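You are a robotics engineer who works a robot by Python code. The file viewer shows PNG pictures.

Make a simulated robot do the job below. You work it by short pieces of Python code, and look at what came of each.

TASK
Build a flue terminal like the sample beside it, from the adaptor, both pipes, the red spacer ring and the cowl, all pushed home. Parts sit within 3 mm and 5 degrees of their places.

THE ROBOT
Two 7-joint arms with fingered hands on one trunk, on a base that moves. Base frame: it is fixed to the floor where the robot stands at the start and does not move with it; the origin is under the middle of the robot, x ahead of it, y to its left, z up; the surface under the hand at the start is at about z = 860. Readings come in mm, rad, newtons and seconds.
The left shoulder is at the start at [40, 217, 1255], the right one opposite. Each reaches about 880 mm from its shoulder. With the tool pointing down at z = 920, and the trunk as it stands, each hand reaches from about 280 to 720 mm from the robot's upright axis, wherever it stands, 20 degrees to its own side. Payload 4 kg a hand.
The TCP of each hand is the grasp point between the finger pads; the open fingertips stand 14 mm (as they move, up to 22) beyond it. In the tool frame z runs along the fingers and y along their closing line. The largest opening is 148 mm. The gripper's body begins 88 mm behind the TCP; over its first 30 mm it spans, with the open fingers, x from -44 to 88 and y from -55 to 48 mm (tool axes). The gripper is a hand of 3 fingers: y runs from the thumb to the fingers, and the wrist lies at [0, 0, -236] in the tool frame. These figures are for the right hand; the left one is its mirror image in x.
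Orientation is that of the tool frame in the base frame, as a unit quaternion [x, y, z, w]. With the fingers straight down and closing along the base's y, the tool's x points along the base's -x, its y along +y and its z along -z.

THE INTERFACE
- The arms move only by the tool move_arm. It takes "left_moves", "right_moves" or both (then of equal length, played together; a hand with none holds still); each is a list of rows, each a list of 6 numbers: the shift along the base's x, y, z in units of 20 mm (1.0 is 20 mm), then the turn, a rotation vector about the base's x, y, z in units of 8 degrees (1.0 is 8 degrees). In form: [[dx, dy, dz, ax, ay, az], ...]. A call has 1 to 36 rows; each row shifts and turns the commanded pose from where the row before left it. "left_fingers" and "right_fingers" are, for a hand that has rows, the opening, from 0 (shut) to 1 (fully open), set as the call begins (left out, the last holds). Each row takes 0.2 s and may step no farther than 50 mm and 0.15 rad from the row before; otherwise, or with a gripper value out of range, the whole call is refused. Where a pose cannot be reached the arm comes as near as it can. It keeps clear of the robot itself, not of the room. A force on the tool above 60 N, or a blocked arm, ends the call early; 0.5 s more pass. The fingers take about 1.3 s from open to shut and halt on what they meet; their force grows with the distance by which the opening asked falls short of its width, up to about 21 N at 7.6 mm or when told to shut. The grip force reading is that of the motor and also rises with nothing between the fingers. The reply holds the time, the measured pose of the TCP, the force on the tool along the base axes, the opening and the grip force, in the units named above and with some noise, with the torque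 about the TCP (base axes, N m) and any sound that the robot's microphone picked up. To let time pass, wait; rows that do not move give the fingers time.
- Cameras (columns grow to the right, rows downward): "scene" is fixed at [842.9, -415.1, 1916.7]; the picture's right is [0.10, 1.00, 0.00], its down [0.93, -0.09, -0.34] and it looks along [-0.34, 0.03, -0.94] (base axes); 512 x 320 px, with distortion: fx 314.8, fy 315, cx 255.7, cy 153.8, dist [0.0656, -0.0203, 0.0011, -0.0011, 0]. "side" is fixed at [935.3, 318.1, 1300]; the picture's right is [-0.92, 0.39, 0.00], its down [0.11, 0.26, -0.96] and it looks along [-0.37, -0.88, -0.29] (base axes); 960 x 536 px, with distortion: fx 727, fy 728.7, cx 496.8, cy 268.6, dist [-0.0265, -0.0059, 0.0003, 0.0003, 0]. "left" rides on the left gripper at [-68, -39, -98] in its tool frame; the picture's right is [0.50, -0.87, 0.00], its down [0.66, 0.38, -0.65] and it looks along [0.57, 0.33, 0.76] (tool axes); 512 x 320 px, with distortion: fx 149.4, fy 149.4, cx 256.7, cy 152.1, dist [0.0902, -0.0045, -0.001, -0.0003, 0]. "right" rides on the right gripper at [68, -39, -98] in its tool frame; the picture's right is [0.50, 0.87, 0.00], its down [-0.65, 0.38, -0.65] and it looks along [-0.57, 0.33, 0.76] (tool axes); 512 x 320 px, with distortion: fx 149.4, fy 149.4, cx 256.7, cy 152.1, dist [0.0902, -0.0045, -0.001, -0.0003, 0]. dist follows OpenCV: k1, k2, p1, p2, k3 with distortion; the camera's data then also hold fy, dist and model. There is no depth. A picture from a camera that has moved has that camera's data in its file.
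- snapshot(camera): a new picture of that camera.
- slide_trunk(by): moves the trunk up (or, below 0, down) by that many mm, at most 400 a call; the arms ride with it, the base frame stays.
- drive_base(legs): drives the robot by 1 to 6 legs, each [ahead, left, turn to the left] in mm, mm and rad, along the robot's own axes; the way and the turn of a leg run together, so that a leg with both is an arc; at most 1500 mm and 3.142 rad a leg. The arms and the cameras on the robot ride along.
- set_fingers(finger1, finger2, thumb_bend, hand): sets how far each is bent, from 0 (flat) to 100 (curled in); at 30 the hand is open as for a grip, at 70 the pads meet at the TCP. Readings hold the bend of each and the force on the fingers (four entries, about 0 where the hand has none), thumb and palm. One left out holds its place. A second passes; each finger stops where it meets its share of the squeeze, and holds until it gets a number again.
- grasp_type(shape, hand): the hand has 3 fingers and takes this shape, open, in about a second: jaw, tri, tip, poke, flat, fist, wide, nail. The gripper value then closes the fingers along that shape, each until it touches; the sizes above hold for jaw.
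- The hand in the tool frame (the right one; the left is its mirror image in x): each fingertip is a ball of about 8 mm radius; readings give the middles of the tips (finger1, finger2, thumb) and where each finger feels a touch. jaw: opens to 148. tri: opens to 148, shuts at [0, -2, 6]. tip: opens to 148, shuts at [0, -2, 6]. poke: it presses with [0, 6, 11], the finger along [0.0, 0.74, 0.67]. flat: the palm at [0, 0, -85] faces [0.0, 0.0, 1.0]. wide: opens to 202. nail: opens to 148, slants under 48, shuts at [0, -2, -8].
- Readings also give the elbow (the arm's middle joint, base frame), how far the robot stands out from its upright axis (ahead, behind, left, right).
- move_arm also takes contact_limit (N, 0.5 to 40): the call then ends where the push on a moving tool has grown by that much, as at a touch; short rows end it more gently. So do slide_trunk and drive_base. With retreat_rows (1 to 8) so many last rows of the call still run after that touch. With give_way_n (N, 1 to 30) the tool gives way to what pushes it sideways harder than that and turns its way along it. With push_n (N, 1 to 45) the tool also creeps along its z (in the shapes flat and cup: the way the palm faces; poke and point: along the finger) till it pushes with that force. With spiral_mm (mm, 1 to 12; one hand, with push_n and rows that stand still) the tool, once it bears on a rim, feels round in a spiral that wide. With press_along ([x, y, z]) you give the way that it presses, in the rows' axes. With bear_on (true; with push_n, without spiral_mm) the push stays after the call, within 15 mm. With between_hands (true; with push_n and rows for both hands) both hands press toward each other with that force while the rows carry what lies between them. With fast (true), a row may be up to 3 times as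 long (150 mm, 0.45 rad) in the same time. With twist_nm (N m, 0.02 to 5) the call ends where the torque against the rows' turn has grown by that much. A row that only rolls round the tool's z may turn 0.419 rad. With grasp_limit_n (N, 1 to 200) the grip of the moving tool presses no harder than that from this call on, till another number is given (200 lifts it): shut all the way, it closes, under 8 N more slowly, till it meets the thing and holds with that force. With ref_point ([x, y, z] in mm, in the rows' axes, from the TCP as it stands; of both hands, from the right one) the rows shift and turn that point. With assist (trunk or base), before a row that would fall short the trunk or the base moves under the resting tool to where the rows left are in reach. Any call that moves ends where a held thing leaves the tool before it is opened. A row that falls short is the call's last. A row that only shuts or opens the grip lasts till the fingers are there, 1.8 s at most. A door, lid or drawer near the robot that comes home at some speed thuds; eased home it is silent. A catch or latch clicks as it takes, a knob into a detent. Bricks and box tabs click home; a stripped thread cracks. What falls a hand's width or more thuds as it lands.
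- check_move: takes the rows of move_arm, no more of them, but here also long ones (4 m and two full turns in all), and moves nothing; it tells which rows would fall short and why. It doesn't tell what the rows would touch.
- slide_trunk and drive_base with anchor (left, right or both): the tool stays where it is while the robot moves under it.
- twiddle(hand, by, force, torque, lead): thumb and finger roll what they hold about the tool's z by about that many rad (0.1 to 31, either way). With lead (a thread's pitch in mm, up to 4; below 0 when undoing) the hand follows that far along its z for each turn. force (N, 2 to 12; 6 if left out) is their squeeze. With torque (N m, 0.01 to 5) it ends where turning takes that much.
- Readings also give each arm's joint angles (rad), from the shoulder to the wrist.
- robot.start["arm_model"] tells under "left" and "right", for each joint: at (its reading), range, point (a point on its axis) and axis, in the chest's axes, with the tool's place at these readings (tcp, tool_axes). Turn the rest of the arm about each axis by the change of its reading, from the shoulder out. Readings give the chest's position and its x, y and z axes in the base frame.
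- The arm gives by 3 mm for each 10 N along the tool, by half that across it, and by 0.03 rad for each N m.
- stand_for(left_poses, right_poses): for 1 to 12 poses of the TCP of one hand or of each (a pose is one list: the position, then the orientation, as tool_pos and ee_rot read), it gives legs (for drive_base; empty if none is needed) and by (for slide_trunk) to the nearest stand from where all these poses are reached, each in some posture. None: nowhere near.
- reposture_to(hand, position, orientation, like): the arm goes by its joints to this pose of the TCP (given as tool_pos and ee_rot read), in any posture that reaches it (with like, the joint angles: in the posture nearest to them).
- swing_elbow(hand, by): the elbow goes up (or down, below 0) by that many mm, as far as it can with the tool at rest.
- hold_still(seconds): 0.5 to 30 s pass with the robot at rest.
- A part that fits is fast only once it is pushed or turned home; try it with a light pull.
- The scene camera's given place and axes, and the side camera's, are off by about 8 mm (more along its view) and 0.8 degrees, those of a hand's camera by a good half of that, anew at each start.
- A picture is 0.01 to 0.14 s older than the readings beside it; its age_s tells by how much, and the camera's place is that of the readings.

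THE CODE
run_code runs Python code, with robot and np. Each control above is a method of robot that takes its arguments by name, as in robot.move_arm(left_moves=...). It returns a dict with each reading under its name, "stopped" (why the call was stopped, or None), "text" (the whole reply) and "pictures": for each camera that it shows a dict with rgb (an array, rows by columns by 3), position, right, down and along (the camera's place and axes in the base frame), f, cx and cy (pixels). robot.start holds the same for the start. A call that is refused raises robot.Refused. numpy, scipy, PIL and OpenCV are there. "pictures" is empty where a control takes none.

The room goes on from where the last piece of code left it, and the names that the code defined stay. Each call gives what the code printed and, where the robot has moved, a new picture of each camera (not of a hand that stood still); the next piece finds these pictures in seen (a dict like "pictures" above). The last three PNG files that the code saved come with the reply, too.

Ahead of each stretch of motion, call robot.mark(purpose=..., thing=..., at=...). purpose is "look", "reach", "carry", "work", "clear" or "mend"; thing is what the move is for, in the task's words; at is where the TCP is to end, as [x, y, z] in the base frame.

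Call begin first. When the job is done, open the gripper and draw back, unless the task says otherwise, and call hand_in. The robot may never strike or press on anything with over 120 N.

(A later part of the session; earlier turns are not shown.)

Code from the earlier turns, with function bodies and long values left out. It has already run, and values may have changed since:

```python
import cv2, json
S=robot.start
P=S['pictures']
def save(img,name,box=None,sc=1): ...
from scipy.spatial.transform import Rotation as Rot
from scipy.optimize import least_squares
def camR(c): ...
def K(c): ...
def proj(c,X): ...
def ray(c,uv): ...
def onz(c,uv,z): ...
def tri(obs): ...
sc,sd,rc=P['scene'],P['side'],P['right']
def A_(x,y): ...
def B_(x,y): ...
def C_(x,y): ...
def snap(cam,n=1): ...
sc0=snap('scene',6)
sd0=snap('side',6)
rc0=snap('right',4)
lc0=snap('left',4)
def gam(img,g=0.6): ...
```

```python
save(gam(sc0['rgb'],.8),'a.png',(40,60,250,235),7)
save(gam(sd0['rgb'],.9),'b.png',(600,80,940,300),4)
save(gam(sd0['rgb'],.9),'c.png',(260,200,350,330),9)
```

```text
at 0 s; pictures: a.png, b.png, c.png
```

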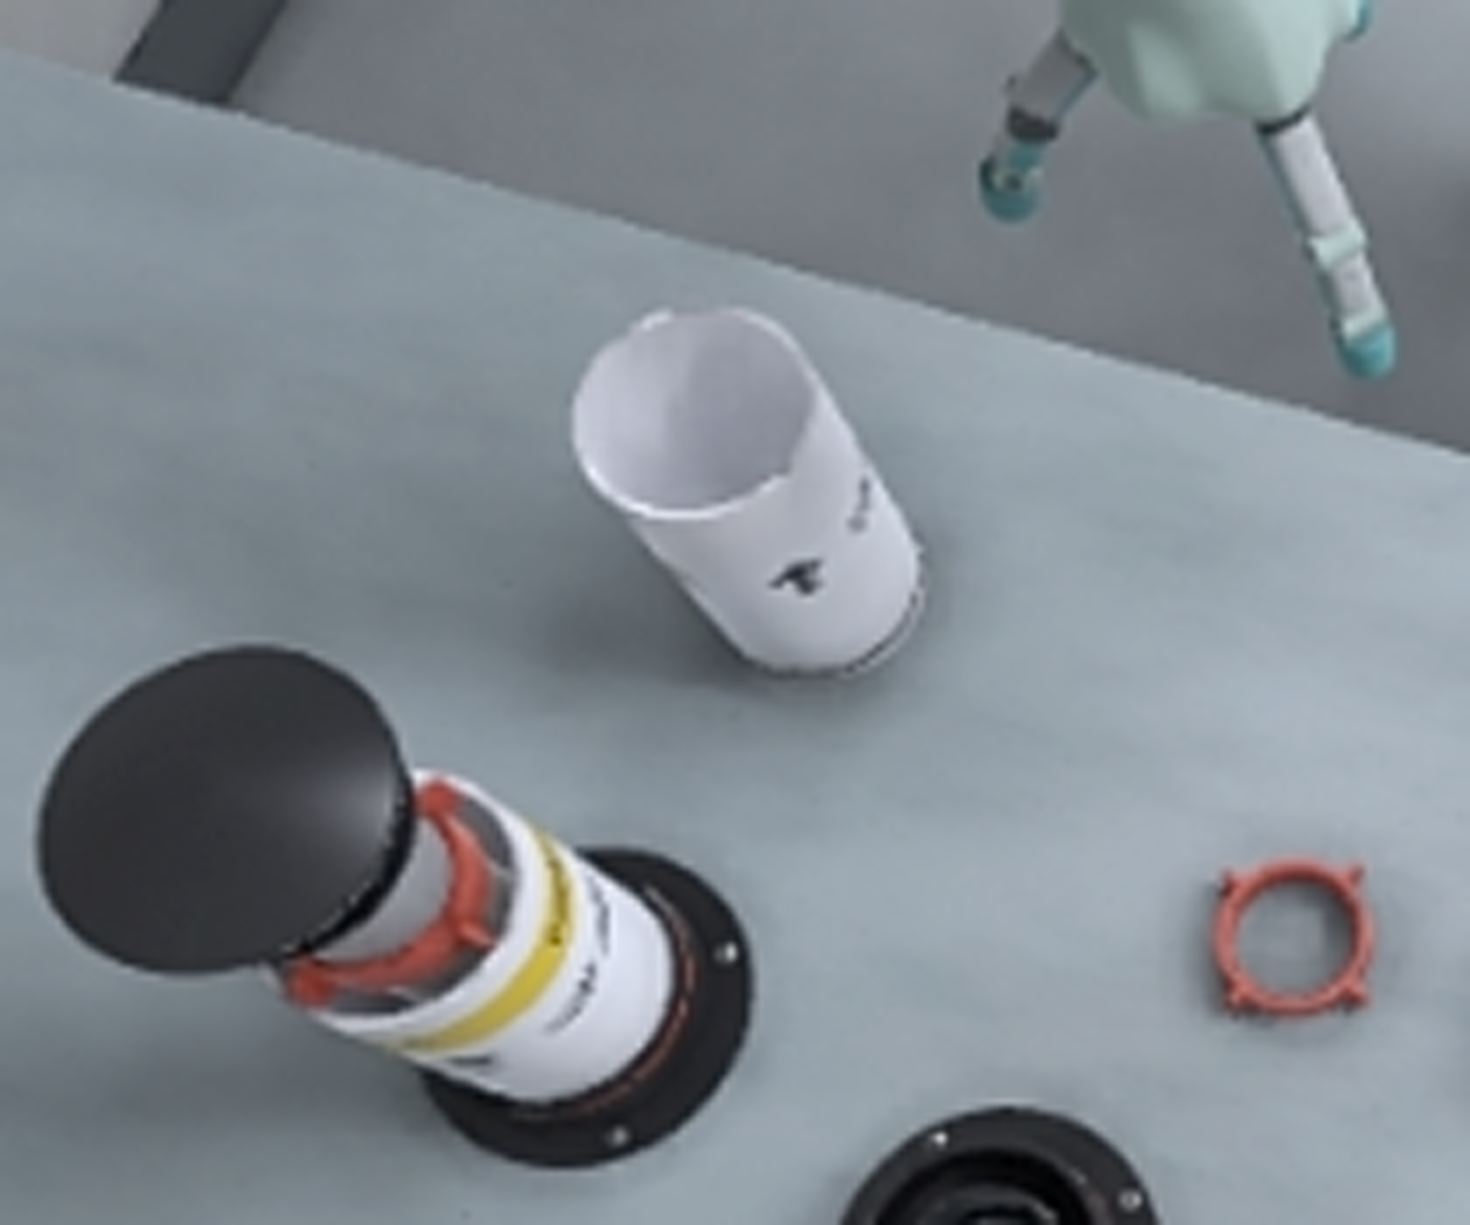

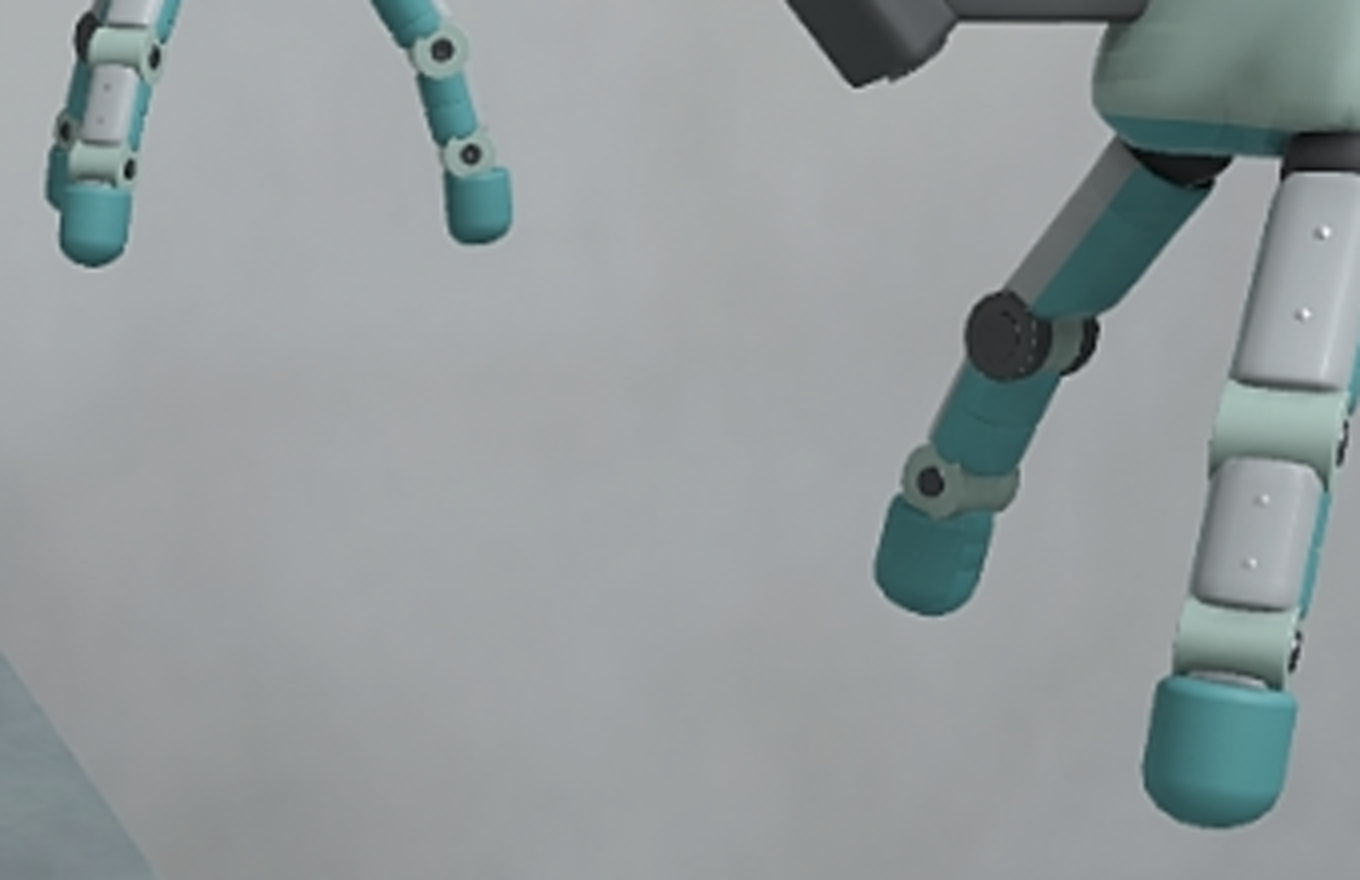

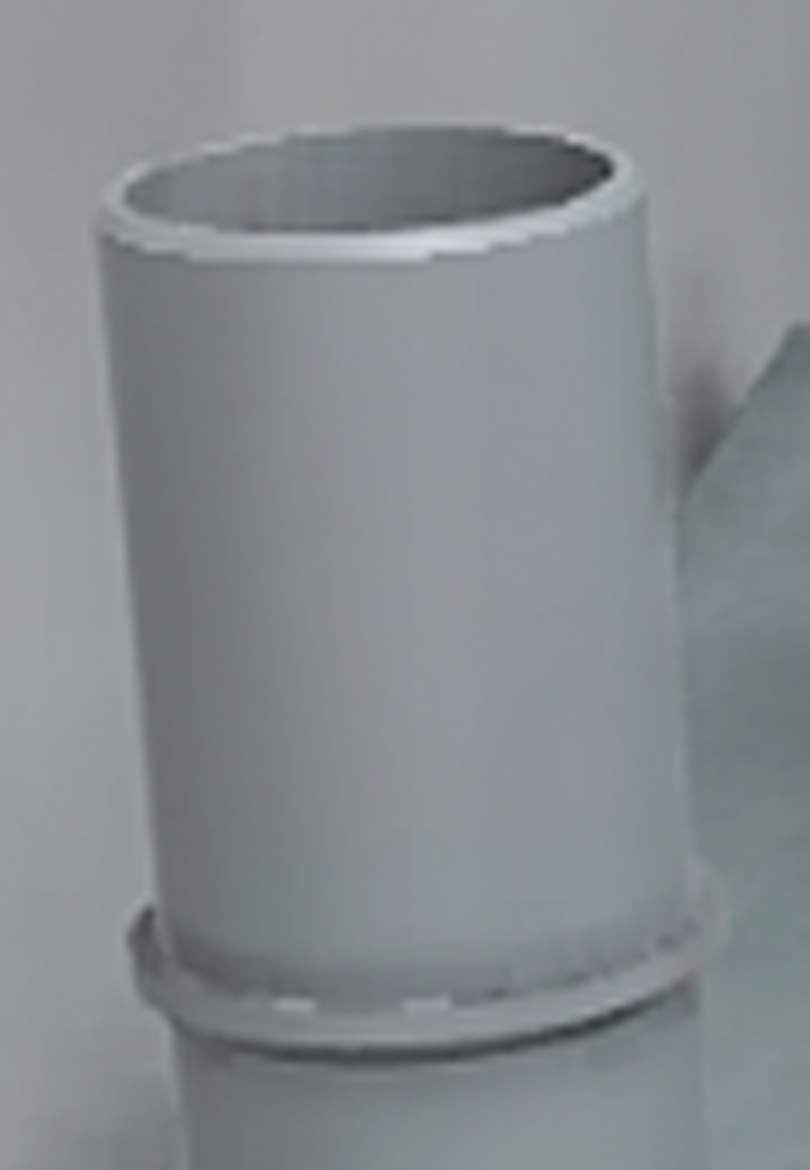

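```python
def cr(x0,y0,s):
    return lambda *pts:np.array([(x0+(x+.5)/s-.5,y0+(y+.5)/s-.5) for x,y in pts])
s1=cr(145,170,8); s2=cr(40,60,7); s3=cr(240,0,4)
d1=cr(260,280,7); d2=cr(455,355,8); d3=cr(370,100,6); d4=cr(600,80,4); d5=cr(260,200,9)
r1=cr(0,0,3)
par=dict(zt=858,ax=730,ay=-641,sx=586,sy=-830,ix=847,iy=-416,ox=384,oy=-722,rx=590,ry=-494,cx=646,cy=-301,
 Rf=80,hf=5,Rs=56,hs=42,hred=34,Ris=36,his=40,Ri=30,Li=280,Rii=27,Ro=50,Lo=200,Rr=37,Rri=31,hr=25,Rh=56,hh=58,hh0=55,Rp=46,hp=22,Rc=35,
 Rb=34,hb=200,s_o=205,s_r=225,s_c=265,s_h=320,Rscr=70,tha=0.9+0.25,ths=1.2,hscr=7)
OBS=[] # (cam,kind,centre,R,z,pts,sigma)
def O(cam,kind,cen,R,z,pts,sig=.5): OBS.append((cam,kind,cen,R,z,pts,sig))
O('side','sil','i','Ri',None,d1((113,30),(146,400),(185,800),(225,1230),(535,30),(562,400),(590,800),(617,1200)))
O('side','sil','i','Ri',None,d5((101,260),(150,860),(650,240),(690,840)))
O('side','cir','i','Ri-1','zt',d1((395,1406),(270,1368),(540,1365)))
O('side','cir','i','Rii','zt+Li',d5((123,200),(616,172),(400,127),(370,233),(250,147),(530,135),(520,212),(200,227)))
O('side','cir','a','Rf','zt',d1((750,814),(600,803),(1000,778),(1100,716)))
O('side','cir','a','Rf','zt+hf',d1((1100,530),(1150,575)))
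O('side','sil','a','Rf',None,d1((1165,620)))
O('side','cir','a','Rs','zt+hs',d1((825,346),(700,360),(600,390),(950,358),(1040,400)))
O('side','sil','a','Rs',None,d1((1067,470),(1074,560)))
O('side','cir','a','Rs','zt+hred',d1((740,602),(600,586),(900,583),(1040,522)))
O('side','cir','a','Ris','zt+his',d1((610,485),(965,463),(800,404),(780,546)))
O('side','cir','r','Rri','zt+hr',d2((208,210),(573,208),(390,133),(390,283)))
O('side','cir','r','Rr','zt+hr',d2((178,210),(607,208),(390,112),(400,300)))
O('side','cir','r','Rr','zt',d2((400,425),(210,378),(560,395)),.8)
O('side','cir','r','Rri','zt',d2((390,245)),.8)
O('side','cir','c','Rh','zt+hh',d2((167,615),(1016,635),(300,470),(900,482)))
O('side','cir','c','Rh','zt+hh0',d2((600,861),(300,797),(900,797)))
O('side','cir','c','Rp','zt+hp',d2((243,850),(929,875),(590,1056)))
O('side','cir','c','Rc','zt',d2((590,1136),(335,1030),(835,1030)))
O('side','cir','o','Ro','zt+Lo',d3((958,637),(1326,640),(1140,600),(1140,674)))
O('side','sil','o','Ro',None,d3((957,800),(948,1250),(1323,800),(1306,1250)))
O('side','cir','o','Ro-1','zt',d3((1125,1374)))
O('side','sil','s','Rh',None,d3((93,175),(512,172)))
O('side','cir','s','Rh','zt+s_c+hh0',d3((300,197)))
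O('side','sil','s','Rp',None,d3((135,305),(475,298)))
O('side','cir','s','Rp','zt+s_c+hp',d3((305,327)))
O('side','sil','s','Rc',None,d3((180,360),(436,355)))
O('side','cir','s','Rc','zt+s_c',d3((308,397)))
O('side','sil','s','Ri',None,d3((201,460),(421,460)))
O('side','cir','s','Rr','zt+s_r',d3((310,558)))
O('side','cir','s','Ro','zt+s_o',d3((316,641),(134,612),(497,605)))
O('side','sil','s','Ro',None,d3((142,850),(155,1150),(501,850),(506,1150)))
O('side','sil','s','Rs',None,d3((138,1200),(528,1200)))
O('side','sil','s','Rf',None,d3((75,1305),(597,1288)))
O('side','cir','s','Rf','zt',d3((335,1394)))
O('side','cir','s','Rs','zt+hred',d3((335,1251)))
O('side','cir','i','Rb','zt+hb',d5((128,940),(727,905),(400,1012)),.8)
O('scene','cir','o','Ro','zt+Lo',s2((573,420),(680,520),(820,385),(730,308),(790,472),(600,480)),.4)
O('scene','sil','o','Ro',None,s2((680,585),(870,468)),.4)
O('scene','cir','o','Ro','zt+12',s2((830,672),(920,590)),.5)
O('scene','cir','s','Rh','zt+s_c+hh',s2((38,835),(250,645),(185,973),(110,700),(80,935)),.3)
O('scene','cir','s','Rf','zt+hf/2',s2((753,990),(565,1167),(620,847),(690,1115),(460,1125)),.3)
O('scene','cir','a','Rf','zt+hf/2',s1((315,384),(105,605),(490,565),(278,781)),.3)
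O('scene','cir','r','Rr','zt+hr',s1((548,192),(731,192),(640,103),(640,282)),.4)
O('scene','cir','c','Rh','zt+hh',s1((977,272),(1261,270),(1118,127),(1120,409)),.3)
O('scene','cir','i','Ri','zt+Li-2',s1((780,850),(989,848),(885,737),(885,961)),.4)
O('scene','cir','i','Rii','zt',s1((806,843),(941,843),(874,770),(874,917)),.4)
O('scene','scr','a','Rscr','tha',s1((452,491),(234,421),(133,664),(367,735)),.3)
O('side','scr','a','Rscr','tha',d1((1010,711)),.6)
O('right','scr','a','Rscr','tha',r1((565,412)),.6)
O('scene','scr','s','Rscr','ths',s2((727,951),(619,1135)),.3)
O('side','scr','s','Rscr','ths',d3((141,1331),(471,1343)),.6)
O('right','scr','s','Rscr','ths',r1((357,202)),.6)
O('right','cir','r','Rr','zt+hr',r1((629,372),(703,372),(665,405)),.7)
O('right','cir','c','Rh','zt+hh',r1((744,484),(834,486),(790,521)),.7)
O('right','cir','i','Ri','zt+Li',r1((562,738),(624,741),(592,751)),.7)
O('right','sil','i','Ri',None,r1((631,520),(671,525),(573,700),(631,700)),.7)
O('right','sil','o','Ro',None,r1((450,58),(300,60)),.7)
O('right','sil','s','Ro',None,r1((60,85),(200,290),(100,328)),.7)
def tipsW(r,h):
    R=Rot.from_quat(r[h+'_ee_rot']).as_matrix(); return np.array(r[h+'_fingertips'])@R.T+r[h+'_tool_pos']
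TL,TR=tipsW(S,'left'),tipsW(S,'right')
PTS=[('side',TR[0],d4((479,220))[0],1.),('side',TR[1],d4((93,241))[0],1.),('side',TL[0],d4((1217,773))[0],2.),('side',TL[2],d4((928,571))[0],2.),
('scene',TR[2],s2((1008,199))[0],.6),('scene',TR[1],s2((1368,354))[0],.6),('scene',TL[0],s3((682,519))[0],.6),('scene',TL[2],s3((461,431))[0],.6)]
def adj(c,d):
    c=dict(c); R=camR(c)@Rot.from_rotvec(np.radians(d[3:])).as_matrix().T
    c['position']=c['position']+d[:3]; c['right'],c['down'],c['along']=R; return c
TH=np.linspace(0,2*np.pi,181)
def circ(x,y,R,z,th=TH): return np.c_[x+R*np.cos(th),y+R*np.sin(th),np.full(len(th),z)]
def dcurve(q,pts):
    a=q[:-1];b=q[1:];ab=b-a;L=(ab**2).sum(1)+1e-12;out=[]
    for p in pts:
        t=np.clip(((p-a)*ab).sum(1)/L,0,1); dv=p-(a+ab*t[:,None]); d=np.linalg.norm(dv,axis=1); i=d.argmin()
        out.append(d[i]*np.sign(ab[i,0]*dv[i,1]-ab[i,1]*dv[i,0]))
    return np.array(out)
def dsil(c,x,y,R,pts):
    d=ray(c,pts); w=np.array([x,y])-c['position'][:2]; n=np.linalg.norm(d[:,:2],axis=1); dh=d[:,:2]/n[:,None]
    lat=np.abs(dh[:,0]*w[1]-dh[:,1]*w[0]); dist=(dh@w)/n
    return (lat-R)*c['f']/dist
names=list(par)
base={'scene':sc0,'side':sd0,'right':rc0}
def unpack(x):
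    p=dict(zip(names,x)); n=len(names)
    cams={k:adj(base[k],x[n+6*i:n+6*i+6]) for i,k in enumerate(base)}
    return p,cams
def resid(x,verbose=False):
    p,cams=unpack(x); out=[]
    for cam,kind,cen,R,z,pts,sig in OBS:
        c=cams[cam]; X,Y=p[cen+'x'],p[cen+'y']; Rv=eval(R,{},p)
        if kind=='cir': r=dcurve(proj(c,circ(X,Y,Rv,eval(z,{},p))),pts)
        elif kind=='sil': r=dsil(c,X,Y,Rv,pts)
        else:
            q=proj(c,circ(X,Y,Rv,p['zt']+p['hscr'],p[z]+np.arange(4)*np.pi/2))
            r=np.concatenate([pt-q[np.linalg.norm(q-pt,axis=1).argmin()] for pt in pts])
        if verbose and np.abs(r).max()>.8: print(cam,kind,cen,R,z,r)
        out.append(r/sig)
    for cam,X,uv,sig in PTS:
        r=proj(cams[cam],X)[0]-uv; out.append(r/sig)
        if verbose: print(cam,'tip',r)
    n=len(names)
    out.append(x[n:]/np.array([8,8,8,.8,.8,.8]*2+[4,4,4,.5,.5,.5]))
    out.append((x[:n]-x0[:n])/30)
    out.append([(p['Ri']-30)/.3,(p['Ro']-50)/.4,(p['hf']-5)/2,(p['hscr']-p['hf']-1.5)/1])
    return np.concatenate(out)
x0=np.r_[[par[k] for k in names],np.zeros(18)].astype(float)
sol=least_squares(resid,x0,loss='soft_l1',x_scale='jac',max_nfev=40)
p,cams=unpack(sol.x); resid(sol.x,True)
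cov=np.linalg.inv(sol.jac.T@sol.jac); sdv=np.sqrt(np.diag(cov))
print({k:(round(p[k],1),round(s,1)) for k,s in zip(names,sdv)})
print(np.round(sol.x[len(names):].reshape(3,6),2).tolist())
```

```text
side cir a Rf zt [ 0.2  0.3  0.9 -0.9]
scene cir r Rr zt+hr [ 0.6  0.4 -0.1  1. ]
right cir r Rr zt+hr [-0.1  2.1  0.2]
right sil i Ri None [ 0.  -0.6  0.  -0.9]
side tip [-1.5 -0.6]
side tip [ 0.2 -0.5]
side tip [-0.2  1.2]
side tip [2.2 1.5]
scene tip [ 1.2 -0.1]
scene tip [-0.9 -0.3]
scene tip [-1.6 -0.3]
scene tip [1.1 0.5]
{'zt': (np.float64(861.4), np.float64(1.8)), 'ax': (np.float64(729.5), np.float64(1.6)), 'ay': (np.float64(-624.7), np.float64(2.4)), 'sx': (np.float64(591.4), np.float64(1.7)), 'sy': (np.float64(-813.5), np.float64(3.0)), 'ix': (np.float64(842.9), np.float64(1.8)), 'iy': (np.float64(-406.7), np.float64(2.0)), 'ox': (np.float64(388.4), np.float64(1.7)), 'oy': (np.float64(-712.9), np.float64(2.6)), 'rx': (np.float64(588.3), np.float64(1.4)), 'ry': (np.float64(-484.2), np.float64(2.1)), 'cx': (np.float64(642.0), np.float64(1.5)), 'cy': (np.float64(-295.4), np.float64(1.6)), 'Rf': (np.float64(74.6), np.float64(0.4)), 'hf': (np.float64(4.7), np.float64(0.8)), 'Rs': (np.float64(55.7), np.float64(0.5)), 'hs': (np.float64(43.3), np.float64(0.7)), 'hred': (np.float64(35.0), np.float64(0.6)), 'Ris': (np.float64(35.7), np.float64(0.5)), 'his': (np.float64(38.3), np.float64(0.8)), 'Ri': (np.float64(29.8), np.float64(0.2)), 'Li': (np.float64(278.5), np.float64(1.3)), 'Rii': (np.float64(26.4), np.float64(0.4)), 'Ro': (np.float64(50.0), np.float64(0.3)), 'Lo': (np.float64(196.6), np.float64(1.1)), 'Rr': (np.float64(35.9), np.float64(0.5)), 'Rri': (np.float64(30.0), np.float64(0.5)), 'hr': (np.float64(22.4), np.float64(0.7)), 'Rh': (np.float64(55.9), np.float64(0.3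)), 'hh': (np.float64(56.2), np.float64(0.9)), 'hh0': (np.float64(53.3), np.float64(0.7)), 'Rp': (np.float64(45.7), np.float64(0.4)), 'hp': (np.float64(19.1), np.float64(0.7)), 'Rc': (np.float64(34.8), np.float64(0.4)), 'Rb': (np.float64(33.6), np.float64(0.6)), 'hb': (np.float64(192.7), np.float64(1.3)), 's_o': (np.float64(203.3), np.float64(1.1)), 's_r': (np.float64(222.7), np.float64(1.3)), 's_c': (np.float64(266.0), np.float64(1.3)), 's_h': (np.float64(320.0), np.float64(30.0)), 'Rscr': (np.float64(66.4), np.float64(0.5)), 'tha': (np.float64(0.4), np.float64(0.0)), 'ths': (np.float64(1.9), np.float64(0.0)), 'hscr': (np.float64(6.6), np.float64(0.8))}
[[-5.53, -2.73, -15.3, 1.01, 0.37, 1.22], [4.05, 3.24, 0.73, 0.05, -0.11, -0.14], [-3.29, -0.65, 0.81, 0.16, -0.08, 0.18]]
at 0 s; pictures: none, as the robot has not moved
```

```python
p={k:float(v) for k,v in p.items()}
SC,SD=cams['scene'],cams['side']; zt=p['zt']
e=onz(SC,np.r_[s3((357,588),(0,491)),s2((0,48),(1470,456))],zt); print('front edge',e)
dv=e[0,:2]-e[2,:2]; V=dv/np.linalg.norm(dv); U=np.array([V[1],-V[0]]); tabang=np.arctan2(U[1],U[0]); print('U',U*100,np.degrees(tabang))
uv=lambda X:np.array([np.dot(X[:2],U),np.dot(X[:2],V)])
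print([uv(x) for x in e]); print('other corner',uv(onz(SC,s3((472,622)),zt)[0]))
print('leg foot', [uv(onz(SC,s3((305,850)),z)[0]) for z in (0,100,200)], [uv(x) for x in onz(lc0,r1((748,50),(810,30)),100)],[uv(x) for x in onz(lc0,r1((748,50),(810,30)),0)])
print('base rim',[np.linalg.norm(x[:2]) for x in onz(SC,s3((97,480),(468,490),(400,615)),150)])
print('bellows top',onz(SC,s3((400,157),(640,143),(715,60)),1000),onz(SC,s3((400,157),(640,143),(715,60)),1080))
for k in 'asiorc': print(k,uv(np.array([p[k+'x'],p[k+'y']])))
AM=S['arm_model']['right']; q0=np.array(AM['at']); RNG=np.array(AM['range']); AP=np.array(AM['point']); AX=np.array(AM['axis']); AX/=np.linalg.norm(AX,axis=1)[:,None]
def fk(q):
    R=np.eye(3);t=np.zeros(3);pts=[]
    for i in range(7):
        pts.append(R@AP[i]+t)
        Ri=Rot.from_rotvec(AX[i]*(q[i]-q0[i])).as_matrix(); t=t+R@(AP[i]-Ri@AP[i]); R=R@Ri
    return R@np.array(AM['tcp'])+t,R@np.array(AM['tool_axes']).T,np.array(pts)
def Rdown(yaw): return Rot.from_euler('z',yaw,degrees=True)*Rot.from_quat([0,1,0,0])
def ik(pos,Rm,stand,qi):
    x,y,h,z=stand; Rc=Rot.from_euler('z',h).as_matrix(); pc=Rc.T@(np.array(pos)-[x,y,z]); Rt=Rc.T@Rm
    def f(q):
        a,b,_=fk(q); return np.r_[a-pc,300*Rot.from_matrix(b@Rt.T).as_rotvec(),.5*(q-qi)]
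    s=least_squares(f,np.clip(qi,RNG[:,0]+.06,RNG[:,1]-.06),bounds=(RNG[:,0]+.05,RNG[:,1]-.05),max_nfev=40)
    pts=fk(s.x)[2]@Rc.T+[x,y,z]
    return s.x,np.linalg.norm(s.fun[:6]),pts
poses=[('o',1040),('a',1100),('i',1095),('i',1310),('a',1310),('a',1100),('r',885),('a',1190),('c',916),('a',1230)]
def pl(yaw): return [[p[k+'x'],p[k+'y'],z]+list(Rdown(yaw).as_quat()) for k,z in poses]
for yaw in (0,-45,45):
    try: print(yaw,robot.stand_for(right_poses=pl(yaw))['text'])
    except Exception as ex: print(ex)
```

```text
front edge [[  440.9  -108.7   861.4]
 [  323.9  -420.4   861.4]
 [   43.9 -1155.4   861.4]
 [  335.7  -384.8   861.4]]
U [ 93.5 -35.5] -20.77261272740296
[array([450.8,  54.8]), array([ 451.9, -278.3]), array([  450.8, -1064.7]), array([ 450.4, -240.7])]
other corner [453.2 158.1]
leg foot [array([493.6, 189. ]), array([516.6, 174.2]), array([539.6, 159.3])] [array([507.3, 162.5]), array([513.5,  46.5])] [array([507.1, 166.1]), array([513.8,  40.1])]
base rim [np.float64(273.8494600819709), np.float64(299.2218778318581), np.float64(269.43487715012117)]
bellows top [[  91.8  -50.  1000. ]
 [  92.8  162.  1000. ]
 [   7.6  248.9 1000. ]] [[ 157.9  -82.7 1080. ]
 [ 158.8  110.6 1080. ]
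 [  81.2  189.7 1080. ]]
a [ 903.7 -325.4]
s [ 841.5 -550.9]
i [932.3 -81.3]
o [ 616.  -528.8]
r [ 721.8 -244.1]
c [705.  -48.5]
0 legs: [[150.0, -225.0, 0.0], [0.0, 0.0, 1.047]]
by: 0.0
-45 legs: [[150.0, -225.0, 0.0], [0.0, 0.0, 1.047]]
by: 0.0
45 legs: [[150.0, -225.0, 0.0], [0.0, 0.0, 1.047]]
by: 0.0
at 0 s; pictures: scene, side
```

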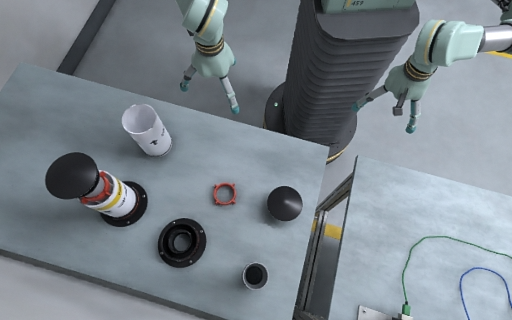

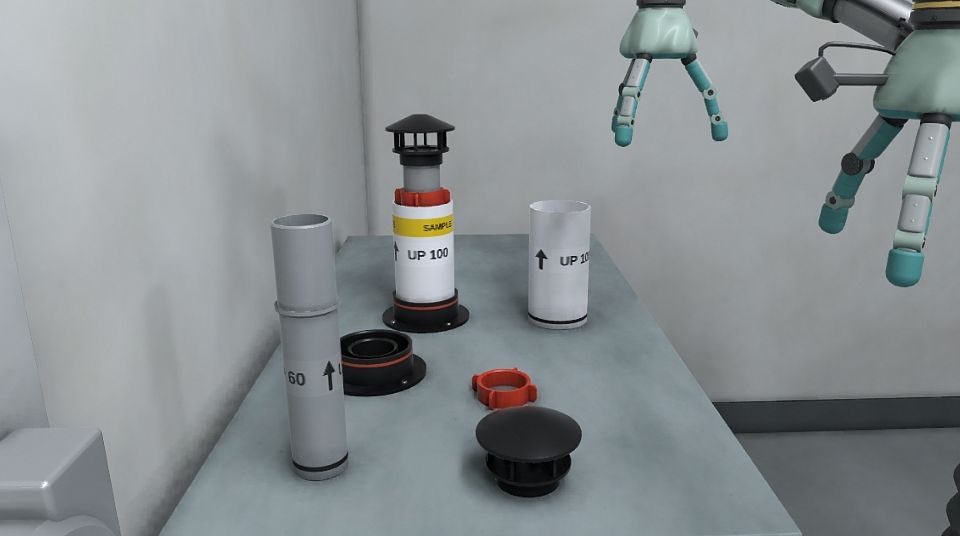

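```python
np.set_printoptions(precision=2,suppress=True,linewidth=160)
def standXY(u,v,phi,dz): 
    xy=U*u+V*v; return (xy[0],xy[1],tabang+np.radians(phi),1254.2+dz)
for (u,v,phi,dz) in [(195,-80,50,70),(195,-120,60,70),(195,-160,70,70),(195,-130,60,30)]:
    st=standXY(u,v,phi,dz); print('stand',u,v,phi,dz,np.array(st))
    q=q0.copy()
    for k,z in poses:
        q,err,pts=ik([p[k+'x'],p[k+'y'],z],Rdown(0).as_matrix(),st,q)
        print('  ',k,z,'err %.1f'%err,q,'elbow',pts[3].round(),'sw %.0f'%np.linalg.norm(pts[5]-pts[1]))
```

```text
stand 195 -80 50 70 [ 153.95 -143.96    0.51 1324.2 ]
   o 1040 err 0.0 [-0.14  2.18 -1.91  1.96 -2.   -0.57  2.64] elbow [ 456. -581. 1512.] sw 415
   a 1100 err 98.0 [-0.8   2.52 -1.12  1.85 -1.62 -0.62  2.95] elbow [ 586. -417. 1513.] sw 441
   i 1095 err 0.0 [-0.86  2.35 -0.03  1.23 -0.87  1.12  1.46] elbow [ 603. -437. 1470.] sw 562
   i 1310 err 0.0 [-0.61  2.48 -0.05  0.93 -1.05  1.79  1.11] elbow [ 564. -419. 1544.] sw 603
   a 1310 err 0.0 [-0.06  2.29 -0.59  1.09 -1.18  1.76  0.8 ] elbow [ 462. -544. 1552.] sw 582
   a 1100 err 0.0 [-0.03  1.99 -0.67  1.37 -1.27  1.24  1.22] elbow [ 480. -598. 1457.] sw 539
   r 885 err 0.0 [-0.03  1.67 -0.89  2.02 -2.18  0.82  2.45] elbow [ 485. -623. 1340.] sw 401
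   a 1190 err 0.0 [ 0.18  2.   -0.56  1.31 -1.55  1.64  1.12] elbow [ 454. -609. 1466.] sw 549
   c 916 err 18.6 [-1.1   2.33  0.13  2.02 -1.82  0.53  2.95] elbow [ 626. -425. 1415.] sw 399
   a 1230 err 0.0 [ 0.04  2.15 -0.58  1.26 -1.31  1.59  1.02] elbow [ 458. -580. 1512.] sw 557
stand 195 -120 60 70 [ 139.76 -181.36    0.68 1324.2 ]
   o 1040 err 0.0 [ 0.17  2.21 -2.25  2.02 -2.   -0.51  2.57] elbow [ 455. -596. 1520.] sw 401
   a 1100 err 90.5 [-0.74  2.44 -1.29  1.9  -1.57 -0.67  2.95] elbow [ 605. -409. 1514.] sw 429
   i 1095 err 0.0 [-0.68  2.24 -0.23  1.32 -0.9   1.07  1.54] elbow [ 611. -449. 1480.] sw 547
   i 1310 err 0.0 [-0.43  2.41 -0.28  1.04 -1.02  1.72  1.18] elbow [ 565. -431. 1558.] sw 589
   a 1310 err 0.0 [ 0.21  2.32 -0.84  1.2  -1.23  1.74  0.88] elbow [ 457. -563. 1557.] sw 566
   a 1100 err 0.0 [ 0.35  2.06 -1.11  1.46 -1.26  1.18  1.28] elbow [ 485. -609. 1469.] sw 522
   r 885 err 0.0 [ 0.47  1.75 -1.53  2.07 -2.25  0.7   2.67] elbow [ 522. -617. 1357.] sw 386
   a 1190 err 0.0 [ 0.57  2.09 -0.96  1.41 -1.57  1.62  1.18] elbow [ 454. -626. 1470.] sw 531
   c 916 err 0.0 [ 0.48  1.33 -0.94  2.09 -2.44  1.55  2.53] elbow [ 575. -553. 1237.] sw 383
   a 1230 err 0.0 [ 0.75  2.03 -0.84  1.36 -1.89  1.97  1.07] elbow [ 451. -638. 1444.] sw 540
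stand 195 -160 70 70 [ 125.58 -218.76    0.86 1324.2 ]
   o 1040 err 0.0 [ 0.46  2.34 -2.52  2.05 -2.16 -0.39  2.62] elbow [ 434. -609. 1531.] sw 392
   a 1100 err 86.0 [-0.61  2.35 -1.48  1.93 -1.57 -0.67  2.95] elbow [ 613. -413. 1517.] sw 423
   i 1095 err 0.0 [-0.43  2.14 -0.48  1.38 -0.95  1.06  1.6 ] elbow [ 615. -462. 1483.] sw 538
   i 1310 err 0.0 [-0.21  2.32 -0.42  1.1  -1.15  1.74  1.27] elbow [ 568. -455. 1556.] sw 581
   a 1310 err 0.0 [ 0.47  2.37 -1.03  1.26 -1.35  1.78  0.95] elbow [ 453. -584. 1550.] sw 557
   a 1100 err 0.0 [ 0.73  2.15 -1.42  1.52 -1.39  1.24  1.35] elbow [ 480. -628. 1460.] sw 511
   r 885 err 0.0 [ 0.86  1.84 -1.98  2.11 -2.33  0.66  2.81] elbow [ 542. -613. 1364.] sw 377
   a 1190 err 0.0 [ 0.77  2.23 -1.21  1.47 -1.54  1.59  1.22] elbow [ 455. -632. 1478.] sw 521
   c 916 err 0.0 [ 0.64  1.5  -1.24  2.11 -2.32  1.3   2.77] elbow [ 612. -537. 1288.] sw 376
   a 1230 err 0.0 [ 0.84  2.22 -1.09  1.42 -1.71  1.83  1.14] elbow [ 451. -638. 1470.] sw 530
stand 195 -130 60 30 [ 136.22 -190.71    0.68 1284.2 ]
   o 1040 err 0.0 [ 0.06  2.3  -2.2   2.06 -2.07 -0.58  2.67] elbow [ 455. -578. 1511.] sw 389
   a 1100 err 102.7 [-0.69  2.52 -1.34  1.95 -1.58 -0.7   2.95] elbow [ 590. -403. 1498.] sw 417
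   i 1095 err 0.0 [-0.62  2.29 -0.26  1.3  -0.87  1.16  1.49] elbow [ 599. -448. 1461.] sw 551
   i 1310 err 0.0 [-0.47  2.46 -0.26  0.89 -1.05  1.89  1.06] elbow [ 565. -422. 1522.] sw 607
   a 1310 err 0.0 [ 0.16  2.34 -0.76  1.1  -1.28  1.89  0.8 ] elbow [ 459. -559. 1527.] sw 581
   a 1100 err 0.0 [ 0.37  2.1  -1.02  1.46 -1.32  1.31  1.27] elbow [ 472. -616. 1443.] sw 522
   r 885 err 0.0 [ 0.54  1.82 -1.48  2.16 -2.18  0.81  2.58] elbow [ 504. -633. 1342.] sw 366
   a 1190 err 0.0 [ 0.49  2.13 -0.84  1.37 -1.56  1.72  1.14] elbow [ 451. -624. 1450.] sw 538
   c 916 err 0.0 [ 0.49  1.33 -0.82  2.14 -2.44  1.71  2.47] elbow [ 574. -562. 1202.] sw 371
   a 1230 err 0.0 [ 0.65  2.04 -0.67  1.31 -1.94  2.11  1.  ] elbow [ 455. -638. 1419.] sw 550
at 0 s; pictures: none, as the robot has not moved
```

```python
st=standXY(195,-95,53,60); th=st[2]
d=np.array(st[:2])-[5,-.4]
leg=Rot.from_euler('z',-th/2).as_matrix()[:2,:2]@d/(np.sin(th/2)/(th/2))
endh=np.array(st[:2])+Rot.from_euler('z',th).as_matrix()[:2,:2]@np.array([379,-472]); print(st,leg,endh)
robot.mark(purpose='reach',thing='white outer pipe',at=[float(endh[0]),float(endh[1]),1264.])
r=robot.slide_trunk(by=60); print(r['stopped'])
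r=robot.drive_base(legs=[[float(leg[0]),float(leg[1]),float(th)]]); print(r['text'])
```

```text
(np.float64(148.6313781448532), np.float64(-157.98326946471792), np.float64(0.5624740172221336), 1314.2) [  95.51 -193.8 ] [ 720.95 -355.15]
None
time: 3.6
left_tool_pos: [537.5, 63.2, 1229.9]
left_ee_rot: [-0.282, 0.96, -0.001, 0.0]
left_ft_force: [0.0, -0.5, 0.7]
left_moment: [0.02, 0.0, 0.01]
left_finger_gap: 147.9
left_finger_force: 0.0
left_shape: jaw
left_bend: [30.0, 30.0, 30.0]
left_finger forces: [0.0, 0.0, 0.1, 0.0, 0.0, 0.0]
left_fingertips: [[-70.6, 41.1, 6.2], [70.8, 40.7, 6.1], [-0.2, -81.7, 5.8]]
left_joint angles: [1.874, 0.162, -1.496, 1.597, -1.969, 2.072, -0.808]
left_elbow: [340.6, 257.1, 1427.6]
right_tool_pos: [718.6, -348.1, 1266.7]
right_ee_rot: [-0.28, 0.96, 0.0, 0.001]
right_ft_force: [0.0, -0.2, -0.6]
right_moment: [-0.01, -0.03, 0.03]
right_finger_gap: 147.8
right_finger_force: 0.0
right_shape: jaw
right_bend: [30.0, 30.0, 30.0]
right_finger forces: [0.0, 0.1, 0.0, 0.1, 0.0, 0.1]
right_fingertips: [[71.4, 40.8, 5.5], [-70.6, 40.8, 6.0], [0.1, -81.9, 5.8]]
right_joint angles: [-0.239, 2.037, 0.403, 1.759, -1.745, 1.962, 1.278]
right_elbow: [524.7, -553.5, 1478.6]
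trunk travel left (down, up): [-486.0, 20.0]
robot x, y, heading: [145.8, -159.2, 0.572]
stands out: [545.0, 276.0, 303.0, 613.0]
chest position: [147.6, -156.5, 1314.3]
chest axes: [[0.8427, 0.5383, -0.0025], [-0.5383, 0.8427, 0.0002], [0.0022, 0.0011, 1.0]]
at 4 s; pictures: scene, right, left, side
```

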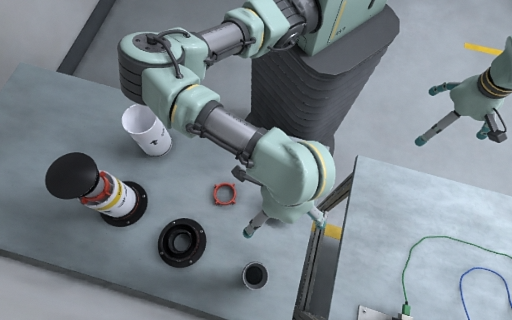

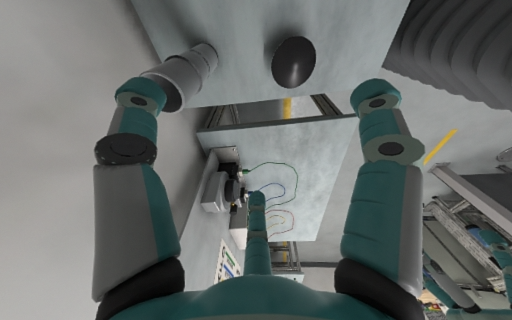

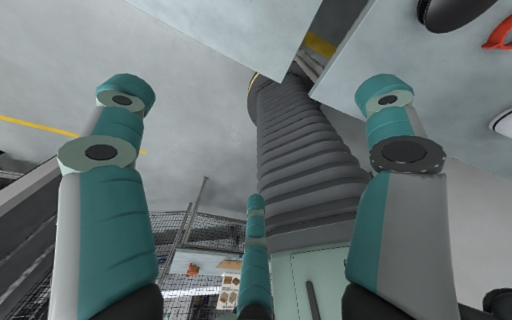

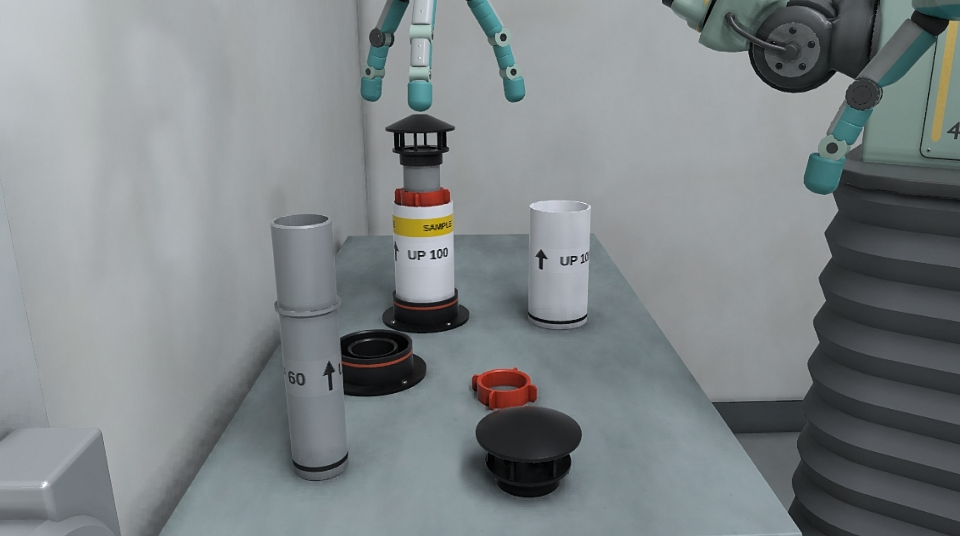

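```python
R1=r
sc1=snap('scene',4); sd1=snap('side',4); rc1=snap('right',4)
print(proj(SD,tipsW(r,'right')),proj(SC,tipsW(r,'right')),proj(SD,tipsW(r,'left')),proj(SC,tipsW(r,'left')))
save(gam(sd1['rgb'],.9),'a.png',(350,0,540,125),7)
save(gam(sc1['rgb'],.9),'b.png',(230,70,480,250),6)
save(gam(rc1['rgb'],.8),'c.png',(120,20,340,130),7)
```

```text
[[512.49  92.48]
 [419.25 100.7 ]
 [371.48  92.38]] [[274.25 169.08]
 [317.93 223.58]
 [247.66 232.01]] [[1079.35  232.35]
 [1059.65  185.86]
 [ 824.74  181.3 ]] [[479.86 135.26]
 [432.83  93.04]
 [419.76 141.88]]
at 4 s; pictures: a.png, b.png, c.png
```

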